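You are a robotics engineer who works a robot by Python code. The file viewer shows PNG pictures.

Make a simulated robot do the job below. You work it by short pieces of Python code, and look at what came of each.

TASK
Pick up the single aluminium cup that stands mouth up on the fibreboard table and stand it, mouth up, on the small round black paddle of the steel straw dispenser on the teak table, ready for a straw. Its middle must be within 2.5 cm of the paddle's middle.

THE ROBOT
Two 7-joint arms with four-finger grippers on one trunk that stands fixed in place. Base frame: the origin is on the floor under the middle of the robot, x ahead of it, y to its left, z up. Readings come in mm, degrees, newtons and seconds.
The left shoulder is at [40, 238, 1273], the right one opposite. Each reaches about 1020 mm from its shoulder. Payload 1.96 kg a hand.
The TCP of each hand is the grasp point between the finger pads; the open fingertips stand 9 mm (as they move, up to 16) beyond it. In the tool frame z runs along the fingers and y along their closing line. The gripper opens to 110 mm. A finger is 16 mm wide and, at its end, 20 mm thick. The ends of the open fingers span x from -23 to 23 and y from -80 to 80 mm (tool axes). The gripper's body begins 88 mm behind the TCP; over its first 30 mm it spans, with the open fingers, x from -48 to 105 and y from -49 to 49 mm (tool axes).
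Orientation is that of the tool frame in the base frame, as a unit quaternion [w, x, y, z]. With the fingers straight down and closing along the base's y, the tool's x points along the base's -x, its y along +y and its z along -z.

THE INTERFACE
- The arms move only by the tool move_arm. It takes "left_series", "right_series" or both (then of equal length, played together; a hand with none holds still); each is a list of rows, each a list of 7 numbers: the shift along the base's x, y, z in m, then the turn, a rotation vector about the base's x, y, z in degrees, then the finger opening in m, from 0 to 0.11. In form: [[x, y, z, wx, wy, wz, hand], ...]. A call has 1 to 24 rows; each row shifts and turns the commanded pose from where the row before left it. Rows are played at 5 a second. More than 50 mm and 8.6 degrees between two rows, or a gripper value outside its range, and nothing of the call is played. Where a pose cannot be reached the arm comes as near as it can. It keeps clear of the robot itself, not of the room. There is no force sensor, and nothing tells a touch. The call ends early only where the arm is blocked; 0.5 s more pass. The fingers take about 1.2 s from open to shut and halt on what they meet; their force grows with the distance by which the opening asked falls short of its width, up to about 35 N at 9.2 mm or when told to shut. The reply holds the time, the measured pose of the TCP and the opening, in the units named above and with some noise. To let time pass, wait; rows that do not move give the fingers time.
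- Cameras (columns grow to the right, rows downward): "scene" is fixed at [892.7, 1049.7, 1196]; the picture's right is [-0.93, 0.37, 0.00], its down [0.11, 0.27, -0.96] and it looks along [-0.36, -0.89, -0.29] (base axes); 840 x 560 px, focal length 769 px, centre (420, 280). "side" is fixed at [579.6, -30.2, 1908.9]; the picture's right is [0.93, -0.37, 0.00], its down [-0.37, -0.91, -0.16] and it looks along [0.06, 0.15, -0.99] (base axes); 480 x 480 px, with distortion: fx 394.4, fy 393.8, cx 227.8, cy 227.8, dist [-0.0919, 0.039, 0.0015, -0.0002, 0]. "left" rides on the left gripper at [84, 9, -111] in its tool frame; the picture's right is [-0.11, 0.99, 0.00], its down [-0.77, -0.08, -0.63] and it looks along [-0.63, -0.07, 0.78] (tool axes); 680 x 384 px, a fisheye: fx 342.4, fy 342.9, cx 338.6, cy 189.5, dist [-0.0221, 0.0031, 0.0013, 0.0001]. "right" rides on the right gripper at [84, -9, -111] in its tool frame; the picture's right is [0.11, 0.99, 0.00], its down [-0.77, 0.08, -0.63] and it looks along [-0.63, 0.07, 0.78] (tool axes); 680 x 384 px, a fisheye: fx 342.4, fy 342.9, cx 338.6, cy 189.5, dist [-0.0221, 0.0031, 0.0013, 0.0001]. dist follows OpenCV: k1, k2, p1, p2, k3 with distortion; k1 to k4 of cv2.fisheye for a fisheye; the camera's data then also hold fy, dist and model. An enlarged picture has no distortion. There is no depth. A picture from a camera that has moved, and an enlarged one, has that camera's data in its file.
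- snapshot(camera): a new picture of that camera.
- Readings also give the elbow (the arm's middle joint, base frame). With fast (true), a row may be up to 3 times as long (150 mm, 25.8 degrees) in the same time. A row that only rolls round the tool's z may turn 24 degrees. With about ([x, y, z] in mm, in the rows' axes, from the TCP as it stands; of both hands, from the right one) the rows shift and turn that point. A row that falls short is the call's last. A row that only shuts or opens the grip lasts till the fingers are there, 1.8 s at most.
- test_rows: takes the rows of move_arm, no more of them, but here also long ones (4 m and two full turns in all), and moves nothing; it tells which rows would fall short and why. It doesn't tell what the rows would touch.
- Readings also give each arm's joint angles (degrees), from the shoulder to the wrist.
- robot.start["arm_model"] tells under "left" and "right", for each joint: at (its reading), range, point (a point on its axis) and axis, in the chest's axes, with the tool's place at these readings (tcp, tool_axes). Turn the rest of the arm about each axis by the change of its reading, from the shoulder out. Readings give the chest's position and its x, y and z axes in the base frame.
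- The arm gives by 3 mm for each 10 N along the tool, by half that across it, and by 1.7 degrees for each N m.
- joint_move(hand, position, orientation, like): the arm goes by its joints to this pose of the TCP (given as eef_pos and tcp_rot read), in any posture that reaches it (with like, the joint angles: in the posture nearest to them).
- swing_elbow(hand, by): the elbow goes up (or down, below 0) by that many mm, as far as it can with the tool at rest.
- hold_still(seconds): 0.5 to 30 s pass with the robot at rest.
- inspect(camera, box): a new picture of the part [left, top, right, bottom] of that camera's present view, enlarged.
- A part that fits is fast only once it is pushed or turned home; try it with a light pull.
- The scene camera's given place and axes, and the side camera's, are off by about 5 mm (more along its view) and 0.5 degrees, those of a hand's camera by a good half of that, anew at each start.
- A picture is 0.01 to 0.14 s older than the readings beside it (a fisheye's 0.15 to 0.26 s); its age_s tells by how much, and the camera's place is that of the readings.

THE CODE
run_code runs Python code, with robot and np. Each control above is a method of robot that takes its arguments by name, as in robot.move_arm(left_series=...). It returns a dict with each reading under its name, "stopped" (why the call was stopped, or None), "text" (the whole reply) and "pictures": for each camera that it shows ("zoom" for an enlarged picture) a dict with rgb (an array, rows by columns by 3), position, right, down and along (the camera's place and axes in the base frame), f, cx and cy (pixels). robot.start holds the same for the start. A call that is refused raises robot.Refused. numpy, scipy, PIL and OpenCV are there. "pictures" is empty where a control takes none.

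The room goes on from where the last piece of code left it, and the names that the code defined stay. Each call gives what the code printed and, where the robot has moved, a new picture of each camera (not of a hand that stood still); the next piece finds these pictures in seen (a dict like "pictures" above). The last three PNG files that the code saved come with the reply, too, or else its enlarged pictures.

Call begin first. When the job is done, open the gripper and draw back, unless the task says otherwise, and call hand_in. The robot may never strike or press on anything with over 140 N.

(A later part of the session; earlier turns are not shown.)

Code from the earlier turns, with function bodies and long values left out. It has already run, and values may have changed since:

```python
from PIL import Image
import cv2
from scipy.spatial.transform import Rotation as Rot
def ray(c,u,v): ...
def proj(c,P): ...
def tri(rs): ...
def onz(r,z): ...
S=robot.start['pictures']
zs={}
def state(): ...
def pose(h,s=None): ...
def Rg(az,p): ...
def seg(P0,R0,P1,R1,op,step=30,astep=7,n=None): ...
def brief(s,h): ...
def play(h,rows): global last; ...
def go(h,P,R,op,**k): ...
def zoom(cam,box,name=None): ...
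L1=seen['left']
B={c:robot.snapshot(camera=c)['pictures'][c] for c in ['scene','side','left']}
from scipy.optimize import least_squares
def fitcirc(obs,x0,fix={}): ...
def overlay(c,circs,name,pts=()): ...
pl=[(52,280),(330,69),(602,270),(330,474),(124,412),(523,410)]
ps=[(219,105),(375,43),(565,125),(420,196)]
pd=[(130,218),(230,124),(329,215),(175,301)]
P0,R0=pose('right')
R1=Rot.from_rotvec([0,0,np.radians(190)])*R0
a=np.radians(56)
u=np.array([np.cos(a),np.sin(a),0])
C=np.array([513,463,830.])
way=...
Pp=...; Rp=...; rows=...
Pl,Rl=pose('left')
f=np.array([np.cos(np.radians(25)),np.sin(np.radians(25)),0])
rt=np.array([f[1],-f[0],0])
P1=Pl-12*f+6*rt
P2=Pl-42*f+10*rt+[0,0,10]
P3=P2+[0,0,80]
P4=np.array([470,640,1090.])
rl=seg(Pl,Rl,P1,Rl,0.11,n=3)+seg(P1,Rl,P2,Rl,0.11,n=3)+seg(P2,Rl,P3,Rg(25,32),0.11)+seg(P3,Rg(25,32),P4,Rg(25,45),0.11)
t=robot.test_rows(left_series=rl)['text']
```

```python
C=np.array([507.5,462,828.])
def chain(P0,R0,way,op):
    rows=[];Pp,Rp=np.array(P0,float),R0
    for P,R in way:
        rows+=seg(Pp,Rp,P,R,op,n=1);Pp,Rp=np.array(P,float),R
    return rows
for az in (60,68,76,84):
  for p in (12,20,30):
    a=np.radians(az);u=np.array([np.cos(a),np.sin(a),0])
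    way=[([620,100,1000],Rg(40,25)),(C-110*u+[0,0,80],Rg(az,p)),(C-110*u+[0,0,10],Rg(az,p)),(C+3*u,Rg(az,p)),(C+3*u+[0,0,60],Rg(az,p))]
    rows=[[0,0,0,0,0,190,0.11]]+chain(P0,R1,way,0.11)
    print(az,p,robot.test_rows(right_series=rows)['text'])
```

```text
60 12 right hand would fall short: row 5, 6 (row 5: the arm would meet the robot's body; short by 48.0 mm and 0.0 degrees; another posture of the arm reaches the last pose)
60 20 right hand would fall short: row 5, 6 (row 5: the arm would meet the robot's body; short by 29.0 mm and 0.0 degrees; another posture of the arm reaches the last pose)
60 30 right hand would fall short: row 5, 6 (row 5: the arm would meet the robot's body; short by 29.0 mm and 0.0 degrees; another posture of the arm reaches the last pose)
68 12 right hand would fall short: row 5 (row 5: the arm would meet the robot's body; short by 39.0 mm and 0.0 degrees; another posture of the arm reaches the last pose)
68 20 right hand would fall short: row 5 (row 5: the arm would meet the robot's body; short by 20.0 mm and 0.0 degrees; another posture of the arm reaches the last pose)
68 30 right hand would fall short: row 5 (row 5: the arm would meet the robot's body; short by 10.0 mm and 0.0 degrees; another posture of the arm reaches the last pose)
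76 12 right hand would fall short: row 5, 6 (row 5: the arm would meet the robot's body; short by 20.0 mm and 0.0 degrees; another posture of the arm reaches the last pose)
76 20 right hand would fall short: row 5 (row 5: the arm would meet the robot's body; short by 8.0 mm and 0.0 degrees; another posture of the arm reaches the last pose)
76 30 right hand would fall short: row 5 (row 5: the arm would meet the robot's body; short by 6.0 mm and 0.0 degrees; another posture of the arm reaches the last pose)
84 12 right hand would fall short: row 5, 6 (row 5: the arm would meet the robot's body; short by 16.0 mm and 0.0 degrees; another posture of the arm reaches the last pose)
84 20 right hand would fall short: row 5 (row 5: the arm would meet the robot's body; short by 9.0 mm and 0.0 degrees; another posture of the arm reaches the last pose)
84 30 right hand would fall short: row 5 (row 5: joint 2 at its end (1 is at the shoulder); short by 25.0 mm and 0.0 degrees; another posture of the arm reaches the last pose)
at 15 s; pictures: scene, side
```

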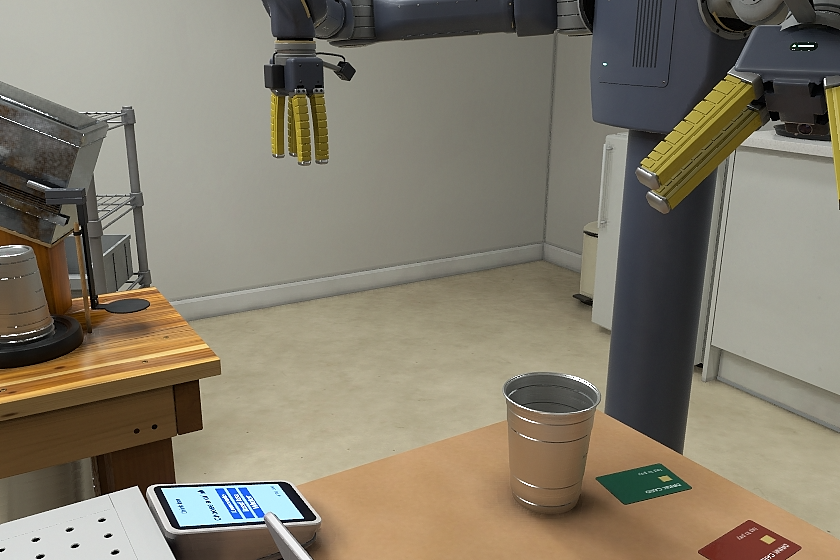

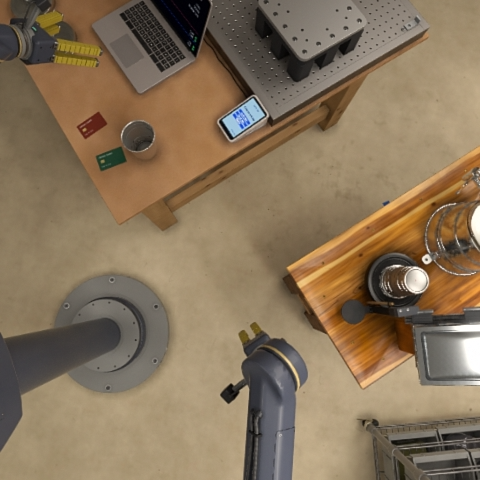

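```python
D=np.array([565,385,815.])
for az in (50,58,66):
    p=20
    a=np.radians(az);u=np.array([np.cos(a),np.sin(a),0])
    way=[([620,100,1000],Rg(40,25)),(D-110*u+[0,0,80],Rg(az,p)),(D-110*u+[0,0,0],Rg(az,p)),(D+13*u+[0,0,-10],Rg(az,p)),(D+3*u+[0,0,60],Rg(az,p))]
    rows=[[0,0,0,0,0,190,0.11]]+chain(P0,R1,way,0.11)
    print(az,p,robot.test_rows(right_series=rows)['text'])
C=np.array([507.5,462,815.])
Pl,Rl=pose('left')
Pa=C-85*f+[0,0,140];Pb=C-85*f
rl=seg(Pl,Rl,Pa,Rg(25,32),0.11)+seg(Pa,Rg(25,32),Pb,Rg(25,20),0.11,step=20)
t=robot.test_rows(left_series=rl)['text'];print(t)
if 'every row' in t:
    play('left',rl); last=state(); brief(last,'left')
    zs['l4']=zoom('left',[220,0,480,260])
    overlay(zs['l4'],[(507.5,462,867,47.5),(507.5,462,752,30)],'a.png')
```

```text
50 20 every row is in reach
58 20 every row is in reach
66 20 every row is in reach
left hand would fall short: row 8, 9 (row 8: joint 4 at its end (1 is at the shoulder); short by 29.0 mm and 1.0 degrees; another posture of the arm reaches the last pose)
at 15 s; pictures: scene, side
```

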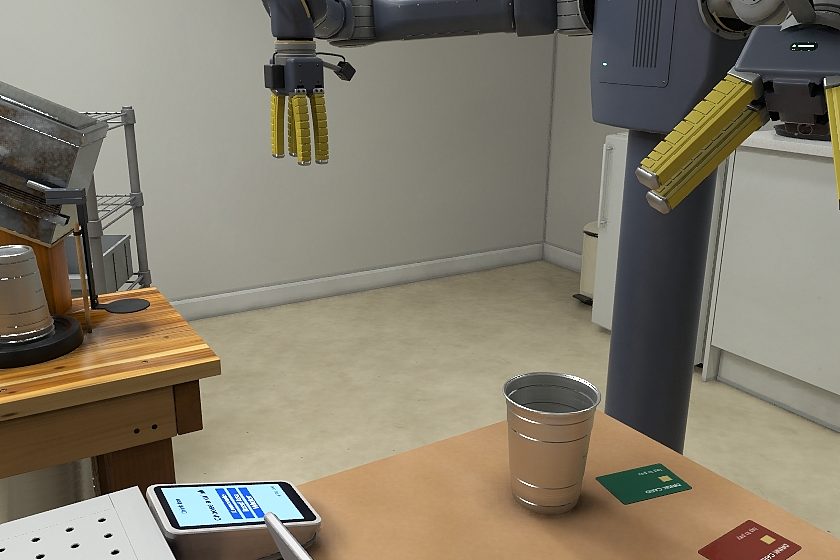

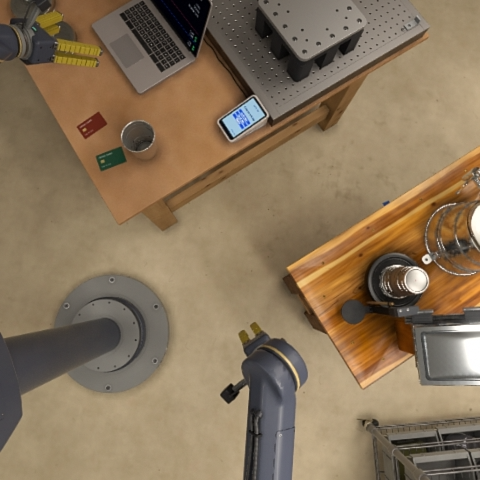

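```python
AZ=8
def fv(az): return np.array([np.cos(np.radians(az)),np.sin(np.radians(az)),0])
f=fv(AZ)
Pa=C-90*f+[0,0,110];Pb=C-90*f
rl=seg(Pl,Rl,Pa,Rg(AZ,22),0.11)+seg(Pa,Rg(AZ,22),Pb,Rg(AZ,20),0.11,step=20)
t=robot.test_rows(left_series=rl)['text'];print(t)
if 'every row' in t:
    play('left',rl); last=state(); brief(last,'left')
    zs['l4']=zoom('left',[220,0,480,260])
    overlay(zs['l4'],[(507.5,462,867,47.5),(507.5,462,752,30)],'a.png')
```

```text
every row is in reach
left t 18.9 stopped None [416.1, 449.0, 812.7] [-0.042, 0.817, 0.056, 0.572] open 109.8 q [2.2, 71.5, -64.2, 121.1, -30.1, -73.9, -41.4] elbow [63.5, 647.7, 1106.6]
left t 19.4 stopped None [416.2, 449.1, 812.6] [-0.042, 0.818, 0.056, 0.571] open 109.8 q [2.2, 71.5, -64.2, 121.2, -30.0, -73.8, -41.5] elbow [63.5, 647.7, 1106.6]
at 19 s; pictures: scene, left, side, a.png
```

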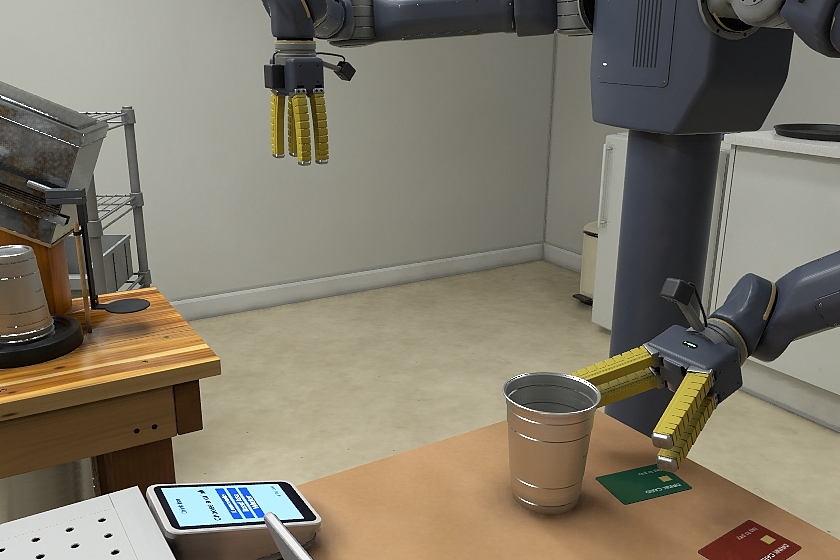

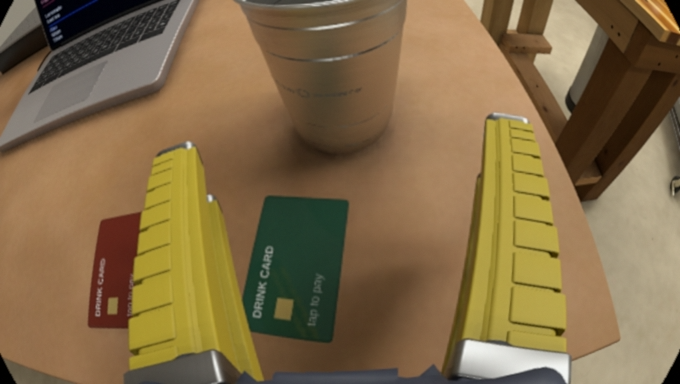

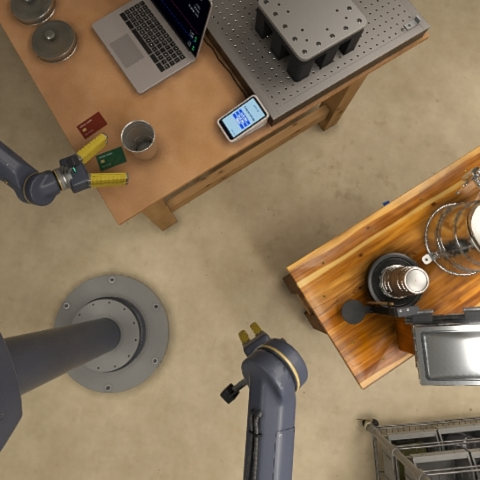

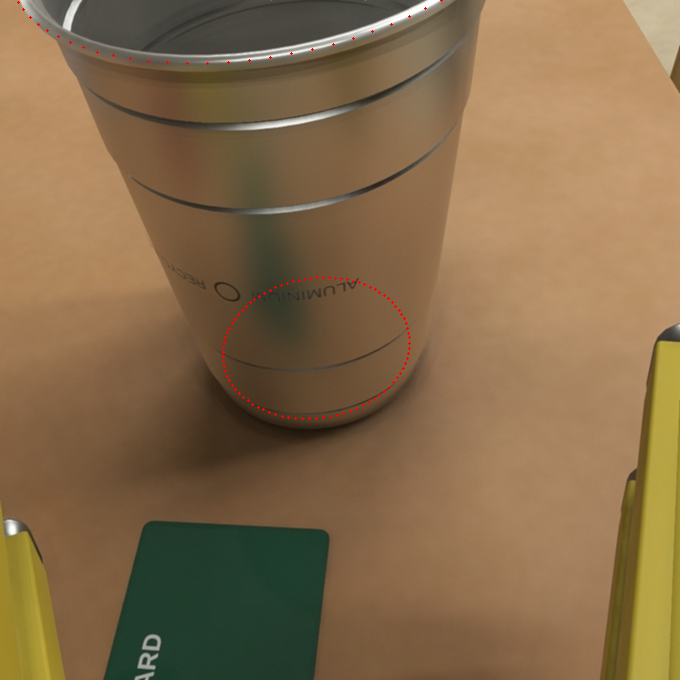

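```python
C=np.array([507.5,460.5,815.])
go('left',C+5*f,Rg(AZ,20),0.11,step=10); last=state(); brief(last,'left')
zs['l5']=zoom('left',[170,0,530,360])
overlay(zs['l5'],[(507.5,460.5,867,47.5)],'a.png')
zoom('scene',[460,330,700,530],'b.png');zoom('side',[95,100,175,180],'c.png');
```

```text
left t 21.8 stopped None [514.7, 459.8, 816.5] [-0.04, 0.816, 0.057, 0.574] open 110.0 q [13.8, 67.4, -63.2, 112.2, -24.6, -62.6, -49.7] elbow [102.4, 633.5, 1084.6]
left t 22.3 stopped None [514.5, 459.7, 816.7] [-0.04, 0.816, 0.057, 0.574] open 109.4 q [13.8, 67.5, -63.2, 112.2, -24.6, -62.6, -49.7] elbow [102.4, 633.5, 1084.6]
at 22 s; pictures: scene, left, side, a.png, b.png, c.png
```

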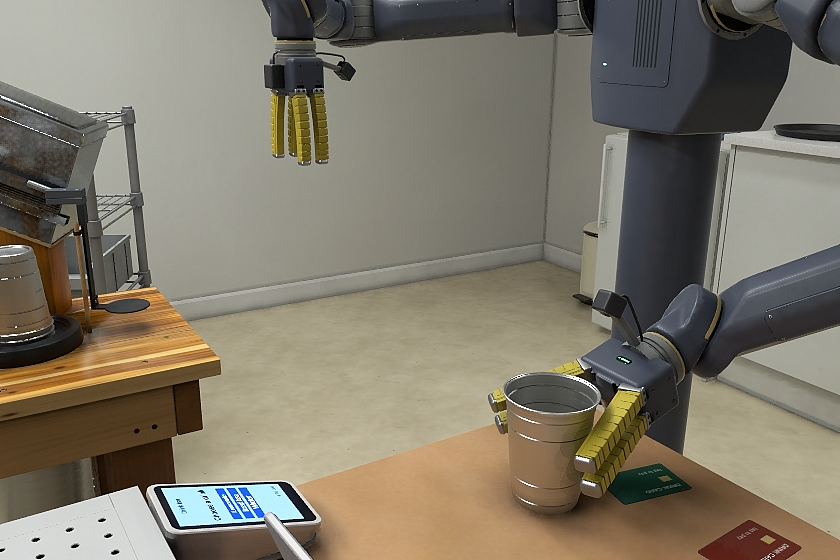

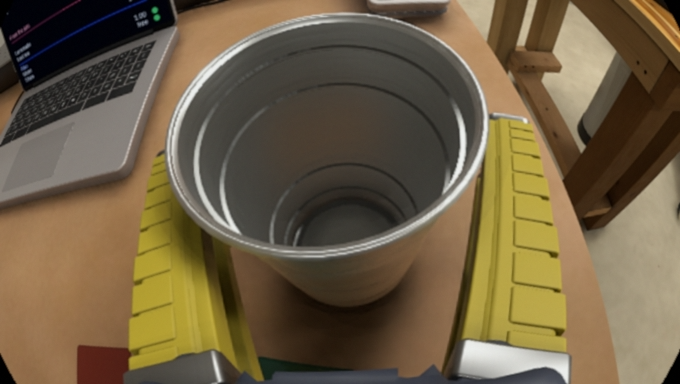

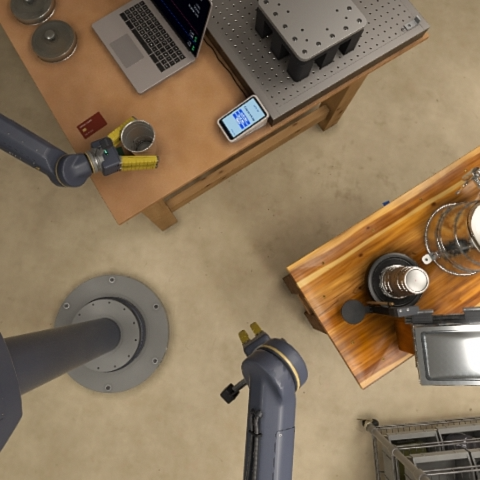

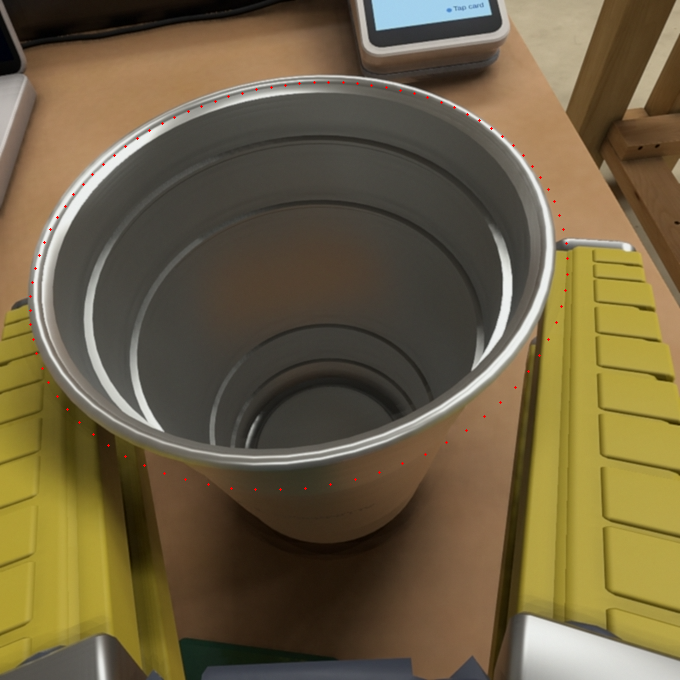

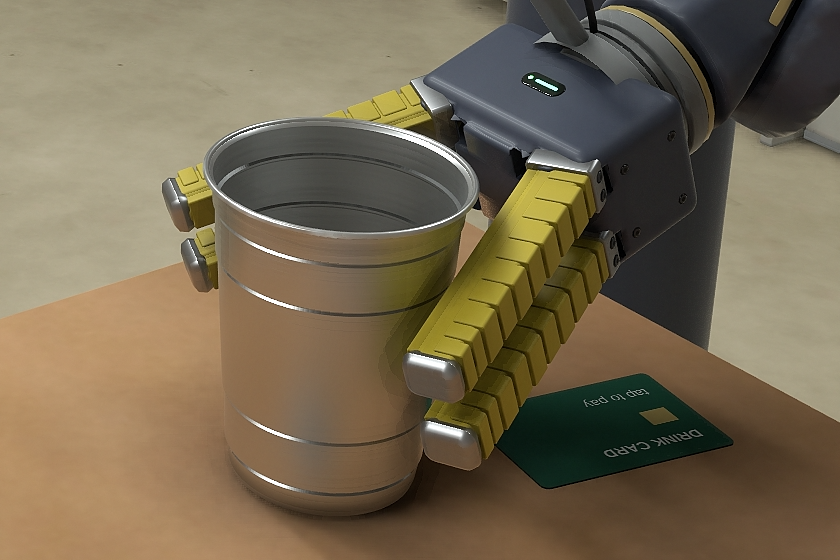

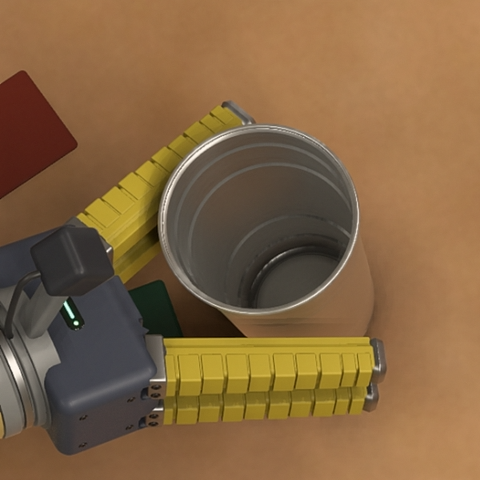

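```python
p5=[(29,285),(320,74),(555,235),(280,470),(100,426),(470,397)]
print(fitcirc([(zs['l3'],pl),(zs['l5'],p5)],[508,461,867,47]))
print(fitcirc([(zs['l5'],p5)],[508,461,867,47],{2:867}))
for op in (0.095,0.088,0.084,0.080):
    last=robot.move_arm(left_series=[[0,0,0,0,0,0,op]]*3); print(op,last['left_opening'],last['left_eef_pos'])
zs['l6']=zoom('left',[170,0,530,360])
overlay(zs['l6'],[(507.5,460.5,867,47.5)],'a.png')
zoom('scene',[460,330,700,530],'b.png');zoom('side',[95,100,175,180],'c.png');
```

```text
(array([508.8, 461.8, 867.3,  47.3]), array([ 0.6, -1.4, -0.4,  1.2,  1.1,  0.7, -0.5,  1.7, -0.1, -0.9, -0.8,
       -1.2]))
(array([510.5, 462. , 867. ,  47.7]), array([-0.3,  0.2, -0.1,  0.3,  0.2, -0.2]))
0.095 95.6 [514.5, 459.8, 816.7]
0.088 88.4 [514.5, 459.7, 816.7]
0.084 85.1 [514.5, 459.7, 816.7]
0.08 82.1 [514.5, 459.7, 816.7]
at 27 s; pictures: scene, left, side, a.png, b.png, c.png
```

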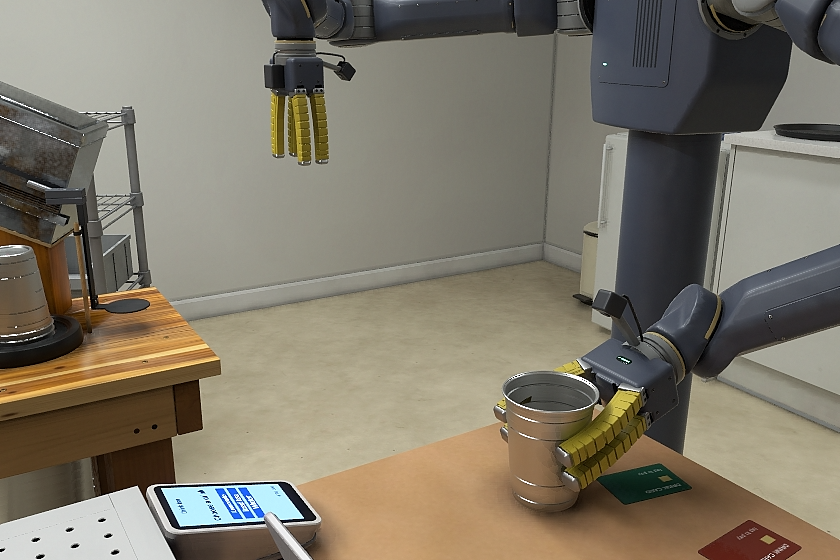

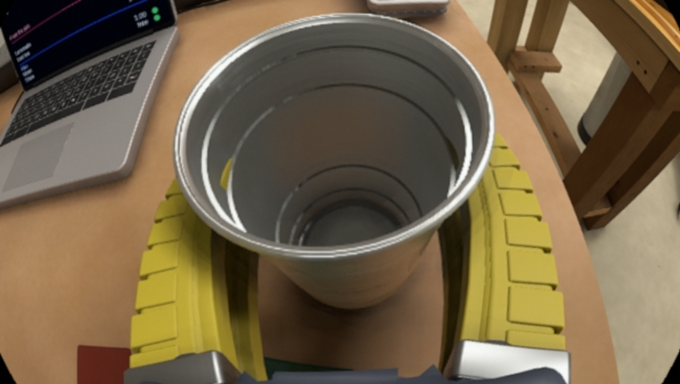

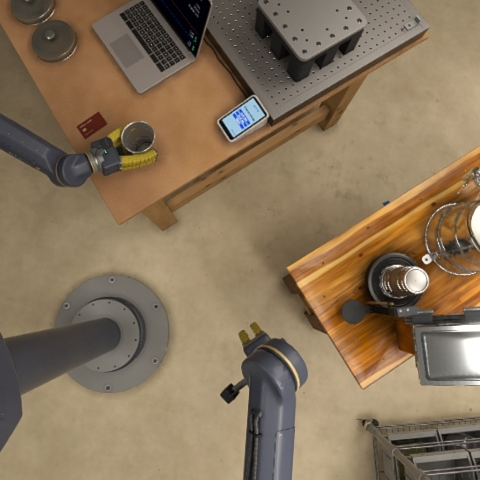

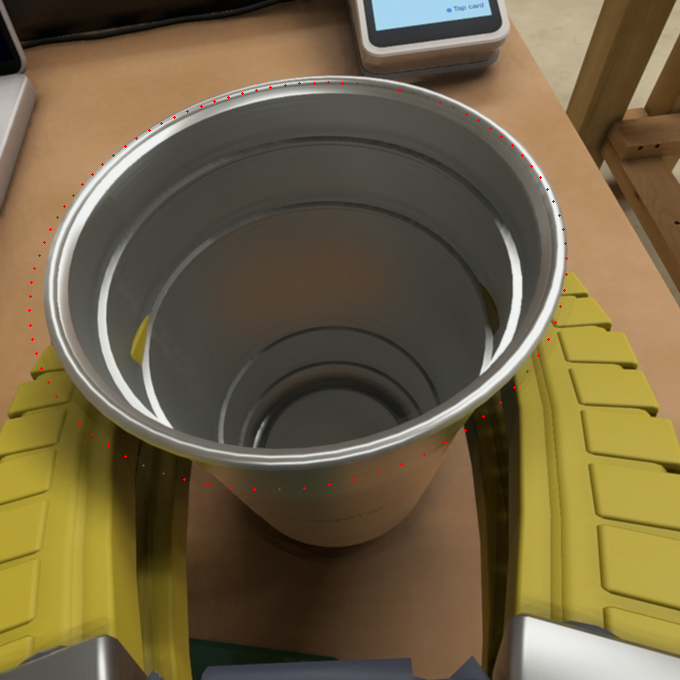

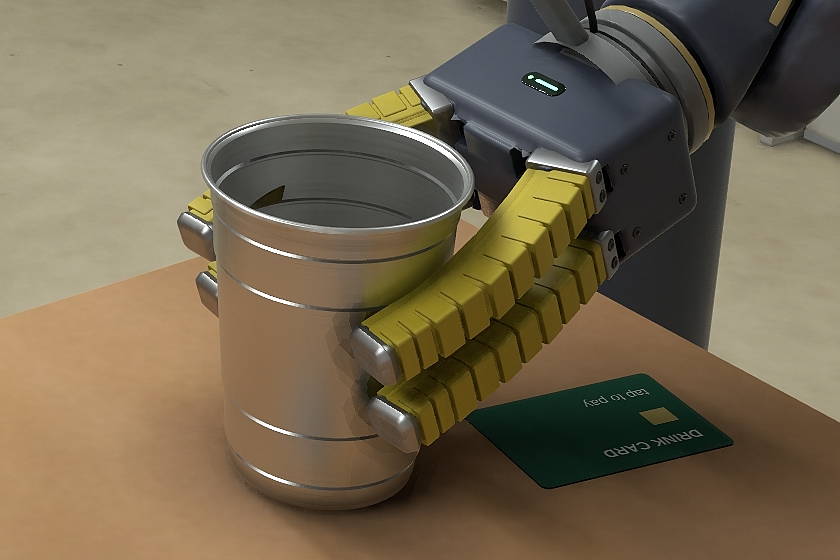

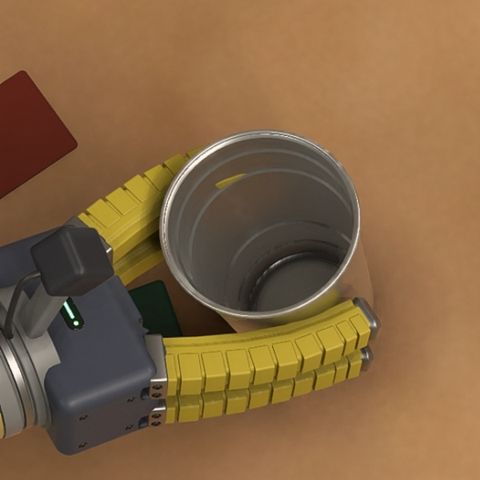

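```python
Pg,Rgp=pose('left')
play('left',[[0,0,0.005,0,0,0,0.080]]*5); last=state(); brief(last,'left')
zs['l7']=zoom('left',[170,0,530,360],'a.png')
zoom('scene',[460,330,700,530],'b.png');
```

```text
left t 28.4 stopped None [513.1, 460.6, 841.2] [-0.04, 0.816, 0.057, 0.574] open 82.1 q [14.3, 69.6, -62.4, 115.8, -21.4, -63.6, -51.4] elbow [99.0, 644.7, 1103.0]
left t 28.9 stopped None [513.1, 460.7, 841.2] [-0.041, 0.815, 0.058, 0.575] open 82.1 q [14.3, 69.6, -62.4, 115.8, -21.4, -63.6, -51.4] elbow [99.0, 644.7, 1103.0]
at 29 s; pictures: scene, left, side, a.png, b.png
```

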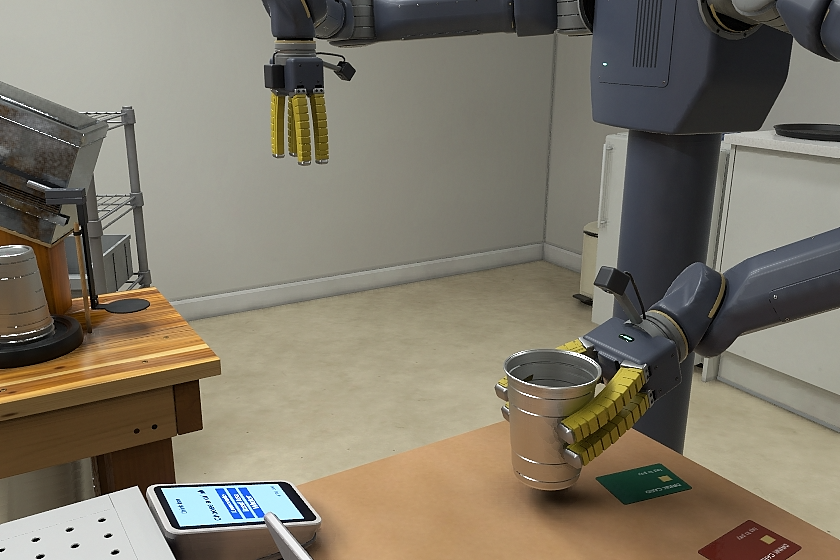

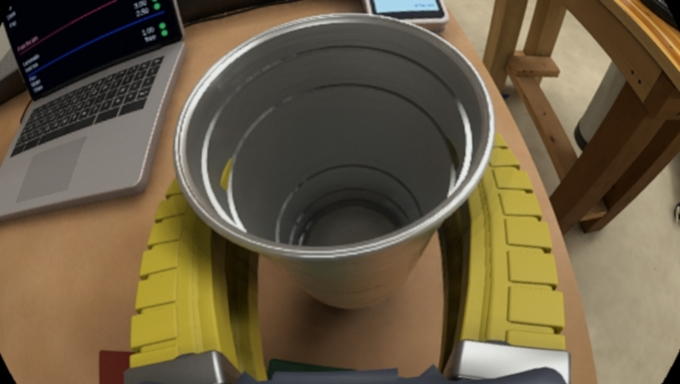

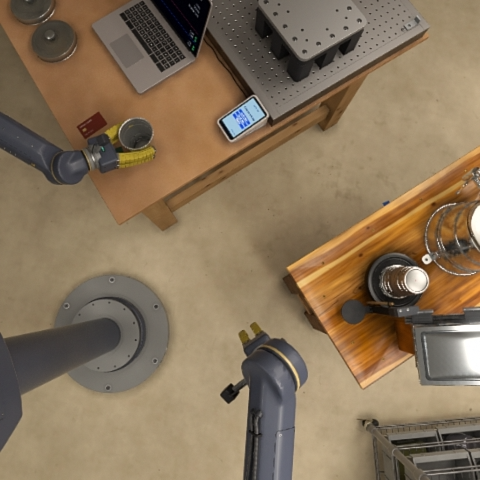

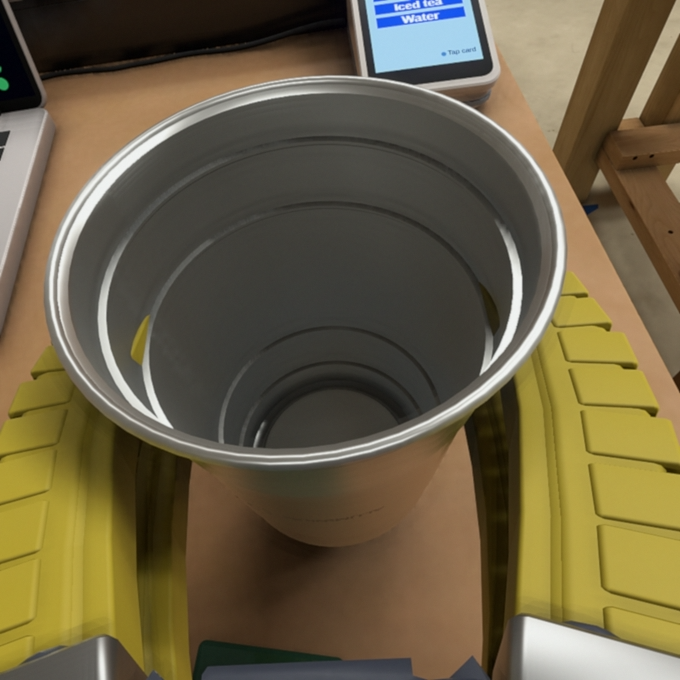

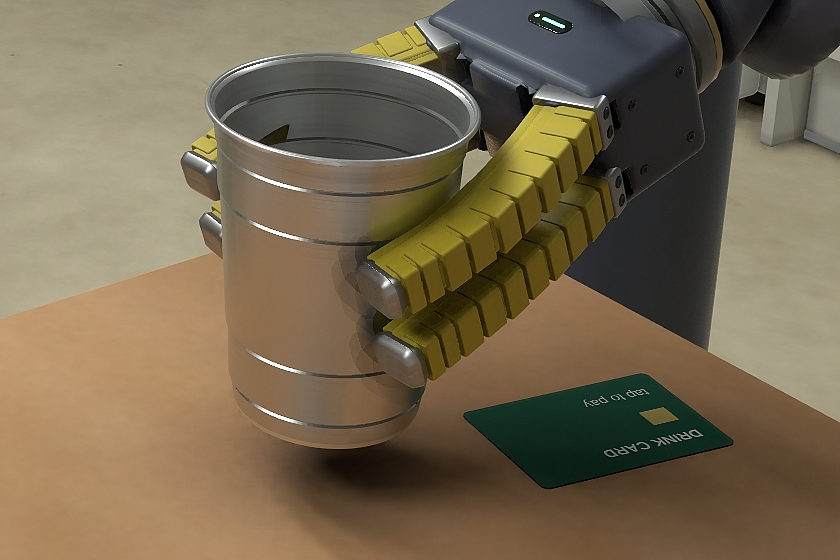

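```python
go('left',[568,386,841],Rgp,0.080,step=12)
go('left',[568,386,822],Rgp,0.080,step=5); last=state()
Pc,_=pose('left'); dz=Pg[2]-Pc[2]
play('left',[[0,0,dz/3000,0,0,0,0.080]]*3); last=state(); brief(last,'left')
zs['l8']=zoom('left',[170,0,530,360],'a.png')
zoom('scene',[370,310,610,510],'b.png');
```

```text
left t 30.9 stopped None [569.4, 385.2, 840.4] [-0.041, 0.815, 0.058, 0.575] open 82.1 q [22.1, 58.7, -63.8, 114.0, -12.2, -68.9, -61.9] elbow [147.8, 603.2, 1042.6]
left t 32.0 stopped None [568.2, 386.1, 822.6] [-0.042, 0.818, 0.056, 0.572] open 82.1 q [21.4, 57.8, -64.3, 111.7, -14.2, -67.7, -61.2] elbow [148.1, 596.3, 1035.8]
left t 33.4 stopped None [566.8, 387.0, 817.5] [-0.042, 0.817, 0.056, 0.572] open 82.1 q [21.2, 57.5, -64.4, 111.0, -14.8, -67.3, -60.9] elbow [148.7, 593.6, 1032.5]
left t 33.9 stopped None [566.8, 387.0, 817.5] [-0.042, 0.817, 0.056, 0.572] open 82.1 q [21.2, 57.5, -64.4, 111.0, -14.7, -67.3, -60.9] elbow [148.7, 593.6, 1032.5]
at 34 s; pictures: scene, left, side, a.png, b.png
```

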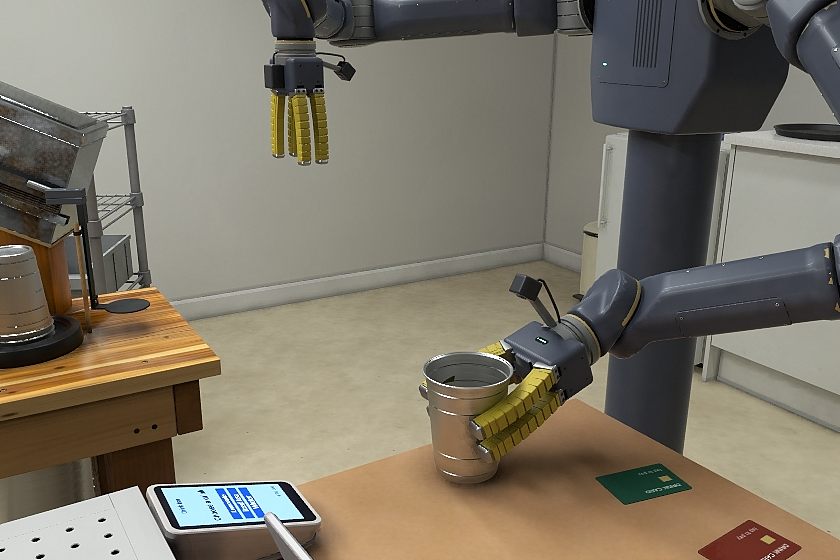

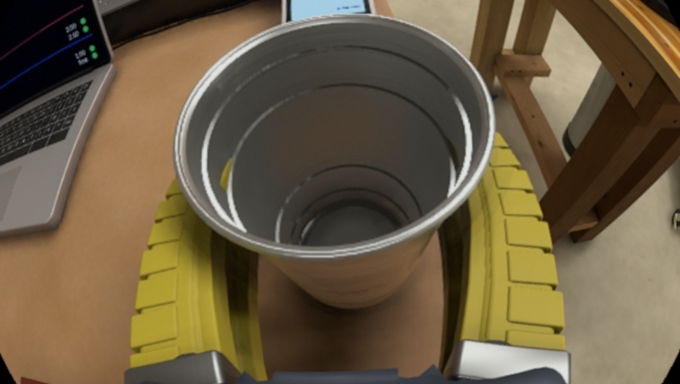

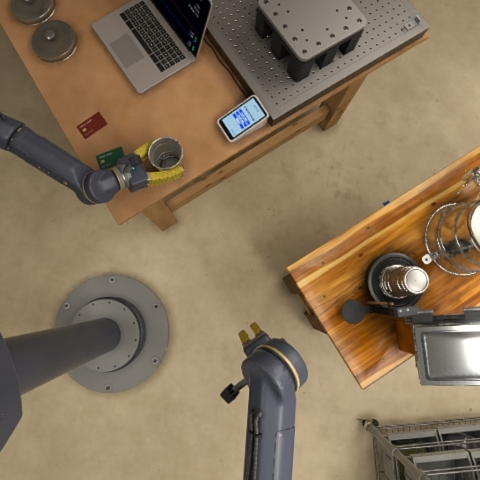

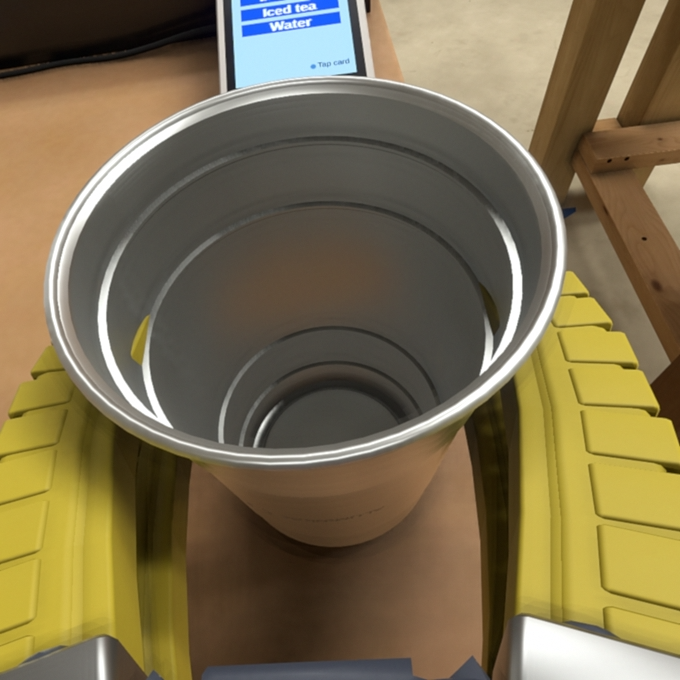

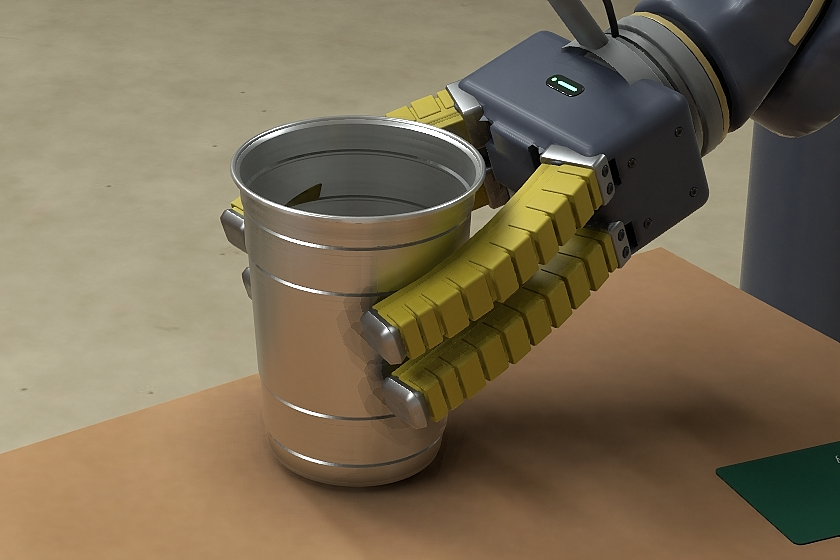

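```python
play('left',[[0,0,-0.001,0,0,0,0.080]]*1+[[0,0,0,0,0,0,0.080]])
for op in (0.084,0.088,0.095,0.11):
    last=robot.move_arm(left_series=[[0,0,0,0,0,0,op]]*2)
Pl,Rl=pose('left')
Pa=Pl-95*f;Pb=np.array([440,470,925.]);P4=np.array([470,640,1090.])
rl=seg(Pl,Rl,Pa,Rl,0.11,step=12)+seg(Pa,Rl,Pb,Rl,0.11)+seg(Pb,Rl,P4,Rg(25,45),0.11)
t=robot.test_rows(left_series=rl)['text'];print(t)
if 'every row' in t:
    play('left',rl); last=state()
    zs['d9']=zoom('side',[125,115,205,195],'a.png')
```

```text
left t 34.4 stopped None [567.7, 386.5, 816.0] [-0.041, 0.817, 0.056, 0.573] open 82.1 q [21.2, 57.4, -64.4, 110.9, -14.9, -67.3, -60.8] elbow [148.7, 593.6, 1032.5]
every row is in reach
left t 42.5 stopped None [468.2, 640.0, 1091.5] [-0.081, 0.902, 0.202, 0.373] open 109.7 q [4.0, 117.1, -33.8, 123.7, 47.4, -40.1, -74.9] elbow [54.9, 638.2, 1461.1]
at 43 s; pictures: scene, left, side, a.png
```

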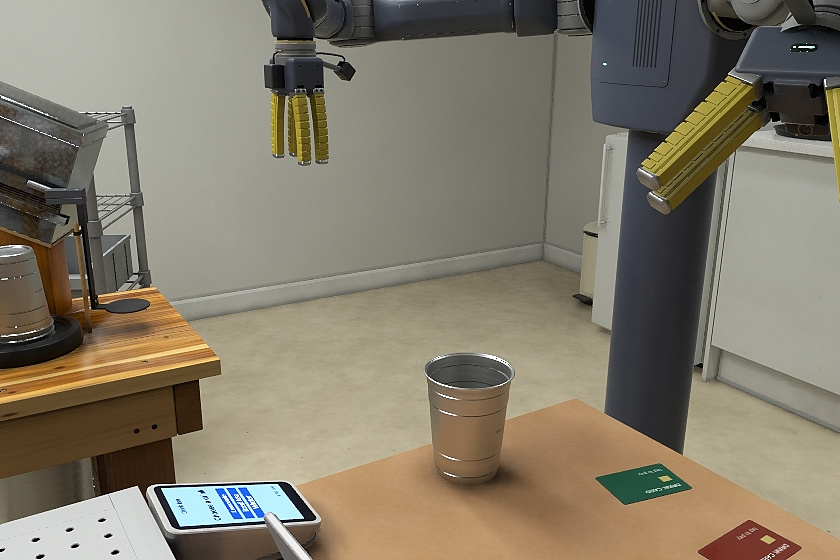

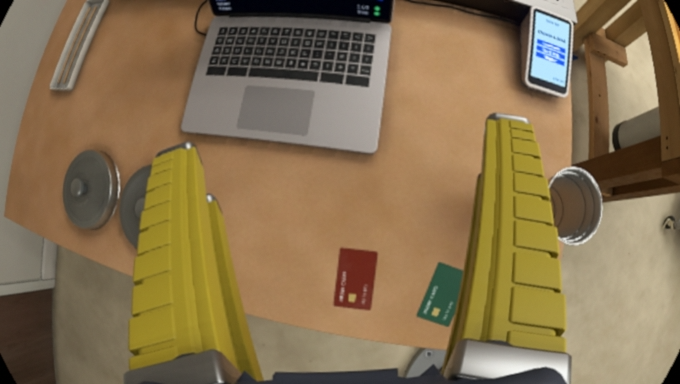

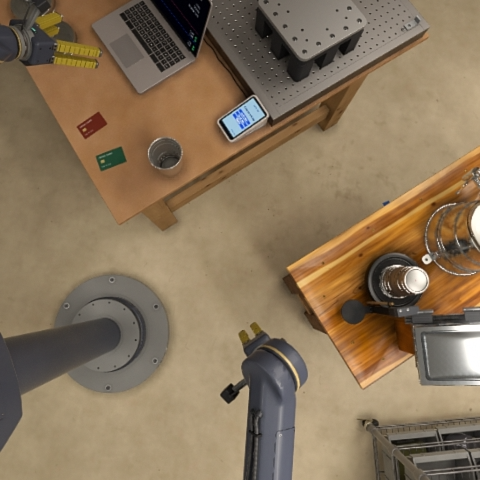

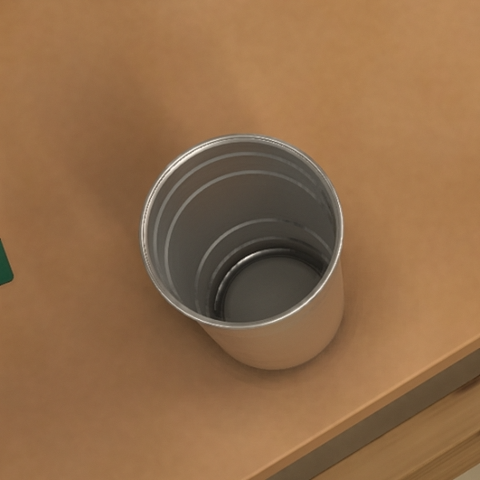

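```python
P0,R0=pose('right')
R1=Rot.from_rotvec([0,0,np.radians(180)])*R0
rr=[[0,0,0,0,0,15,0.11]]*12+seg(P0,R1,[760,-200,930],Rg(-5,20),0.11)
t=robot.test_rows(right_series=rr)['text'];print(t,len(rr))
if 'every row' in t:
    play('right',rr); last=state(); brief(last,'right')
    R_1=robot.snapshot(camera='right')['pictures']['right']
    u,v=proj(R_1,[888,-213,789])[0];print(u,v)
    zs['r1']=zoom('right',[int(u-70),max(0,int(v-80)),int(u+70),max(0,int(v-80))+140],'a.png')
```

```text
every row is in reach 23
right t 48.0 stopped None [760.1, -199.9, 929.2] [0.024, 0.819, -0.036, 0.572] open 109.7 q [35.6, 26.1, -46.8, 97.1, 5.7, -71.2, -99.3] elbow [296.4, -411.5, 954.3]
right t 48.5 stopped None [760.3, -199.6, 929.0] [0.025, 0.819, -0.038, 0.572] open 109.8 q [35.6, 26.1, -46.9, 97.1, 5.5, -71.0, -99.1] elbow [296.0, -412.6, 955.3]
330.7357682956745 143.11072760930765
at 48 s; pictures: scene, right, side, a.png
```

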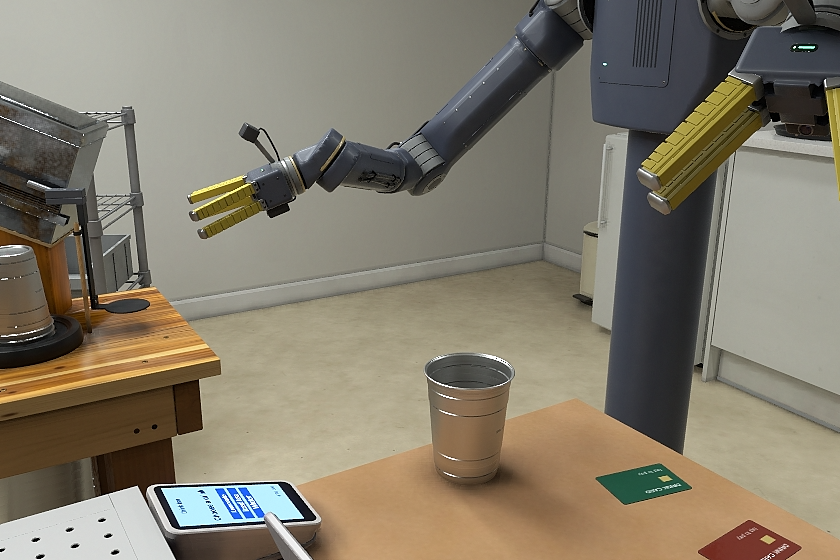

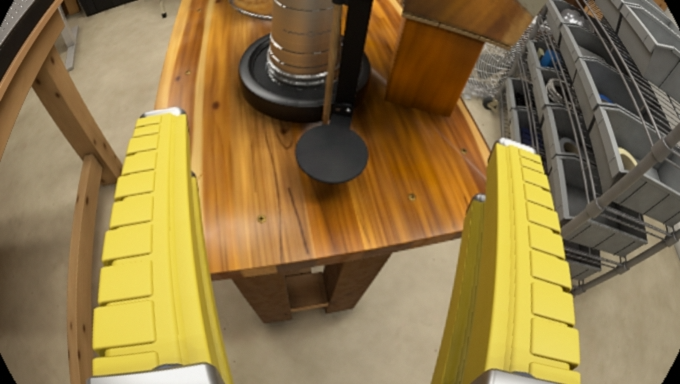

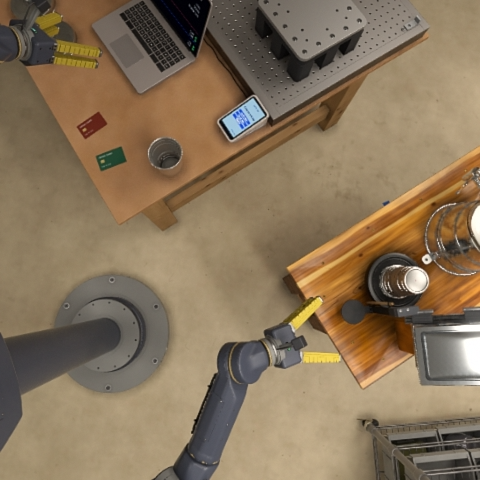

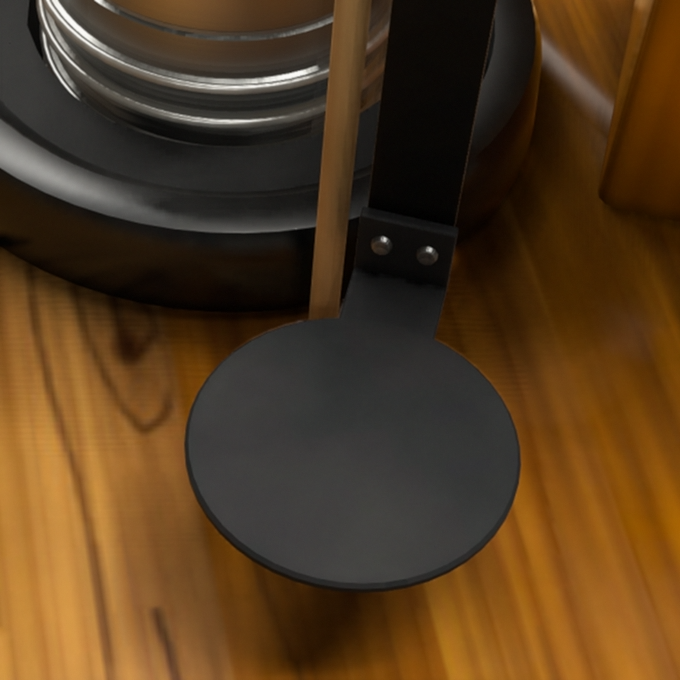

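```python
def look(P,R,key,name,target=[884,-211,789],half=85):
    global last
    go('right',P,R,0.11); last=state()
    c=robot.snapshot(camera='right')['pictures']['right']; zs[key+'f']=c
    u,v=proj(c,target)[0]
    t=max(0,int(v-half-15))
    zs[key]=zoom('right',[int(u-half),t,int(u+half),t+2*half],name)
look([815,-150,890],Rg(-40,28),'r2','a.png')
look([825,-208,868],Rg(-5,20),'r3','b.png',half=110)
```

```text
right t 50.1 stopped None [813.6, -149.2, 890.1] [0.175, 0.805, -0.292, 0.486] open 109.6 q [43.8, -2.7, -36.2, 61.1, -8.0, -95.1, -77.5] elbow [365.1, -199.3, 973.1]
right t 52.3 stopped None [827.9, -207.8, 869.7] [0.026, 0.818, -0.035, 0.573] open 109.6 q [41.1, 22.5, -52.5, 76.3, -3.4, -54.9, -95.4] elbow [327.6, -385.7, 968.5]
at 53 s; pictures: scene, right, side, a.png, b.png
```

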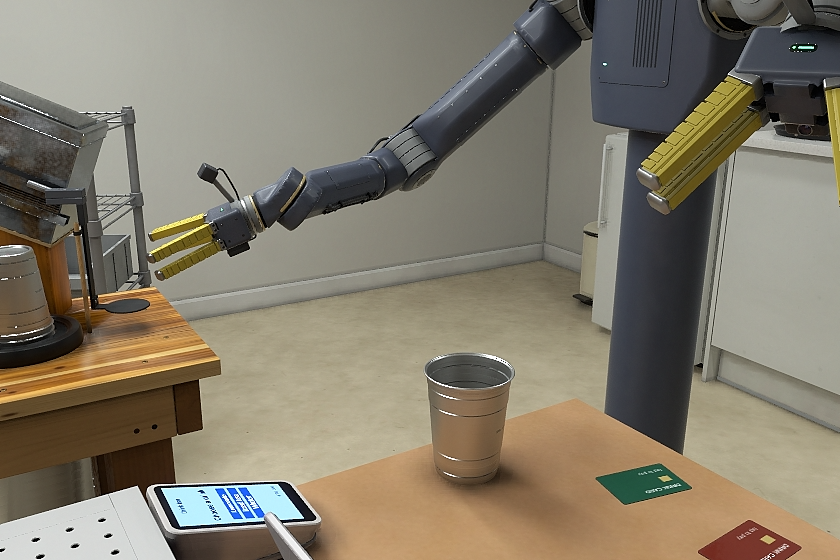

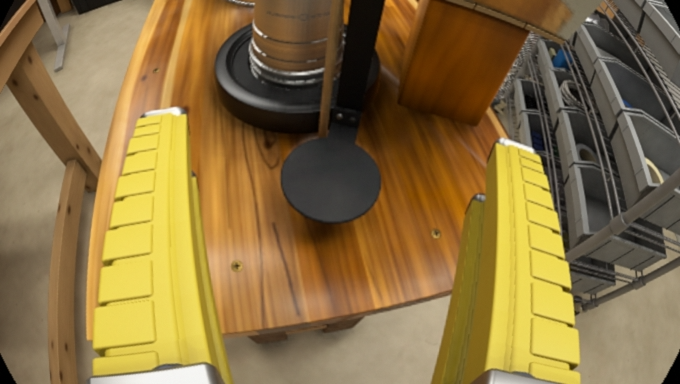

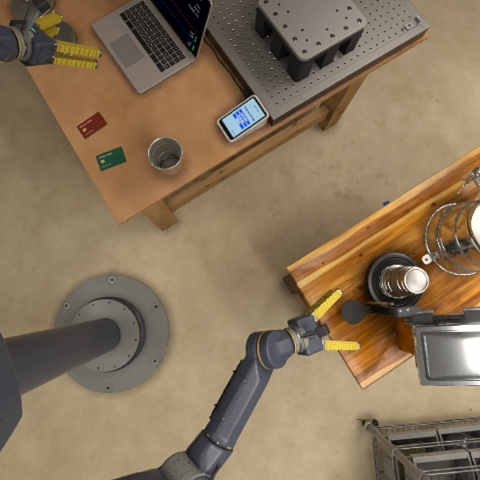

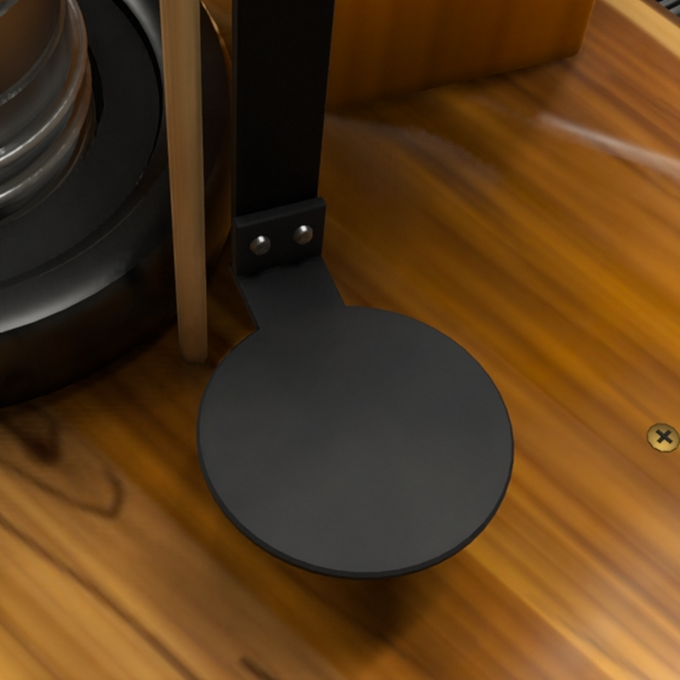

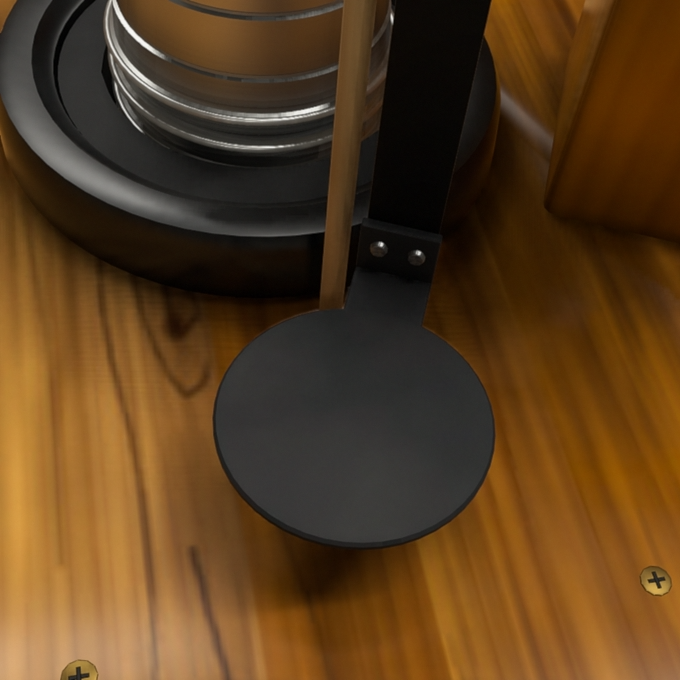

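```python
q1=[(186,445),(520,455),(360,583),(305,320),(440,339),(230,354),(490,388)]
q2=[(198,435),(513,440),(365,572),(348,305),(257,329),(460,346)]
q3=[(214,420),(494,430),(358,542),(320,309),(424,326),(255,337)]
pad,res=fitcirc([(zs['r1'],q1),(zs['r2'],q2),(zs['r3'],q3)],[884,-211,789,32]);print(pad,res)
print('screw L',tri([ray(zs['r1'],381,245),ray(zs['r2'],260,245),ray(zs['r3'],378,248)]))
print('screw R',tri([ray(zs['r1'],427,256),ray(zs['r2'],303,235),ray(zs['r3'],417,257)]))
print('neck L',tri([ray(zs['r1'],340,318),ray(zs['r2'],257,329),ray(zs['r3'],344,308)]))
print('neck R',tri([ray(zs['r1'],436,337),ray(zs['r2'],346,305),ray(zs['r3'],423,325)]))
print('table screw',tri([ray(zs['r2'],663,437),ray(zs['r3'],656,580),ray(R_1,412,197)]))
print('rod foot',onz(ray(zs['r2'],194,358),752))
Z=zs['sp']
print('rod top',tri([ray(Z,224,186),ray(zs['rp'],307,428)]))
print('paddle scene',tri([ray(Z,376,429),ray(zs['r3'],354,420)]))
overlay(zs['r2'],[pad],'a.png');overlay(zs['r3'],[pad],'b.png')
z=zoom('side',[335,275,435,345]);overlay(z,[pad],'c.png')
```

```text
[ 882.  -214.2  784.8   35.1] [-0.3  0.6  0.4 -1.2 -0.2 -1.1 -1.1 -0.   0.2 -1.2  0.6  0.6  0.3  1.2
 -0.4  0.1  0.5 -0.1  0.9]
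screw L (array([ 929.9, -221.4,  794.2]), [1.0, 0.6, 0.8])
screw R (array([ 927.6, -231.7,  793.7]), [0.9, 0.5, 0.7])
neck L (array([ 918.2, -212.6,  782.9]), [0.9, 0.6, 0.9])
neck R (array([ 912.3, -233.8,  783.8]), [0.7, 0.4, 0.7])
table screw (array([ 854.6, -302.2,  743.8]), [0.6, 0.4, 0.2])
rod foot [ 939.3 -208.6  752. ]
rod top (array([ 951.3, -211.8,  933.7]), [3.8, 3.8])
paddle scene (array([ 886.6, -214.2,  791. ]), [8.3, 8.3])
at 53 s; pictures: a.png, b.png, c.png
```

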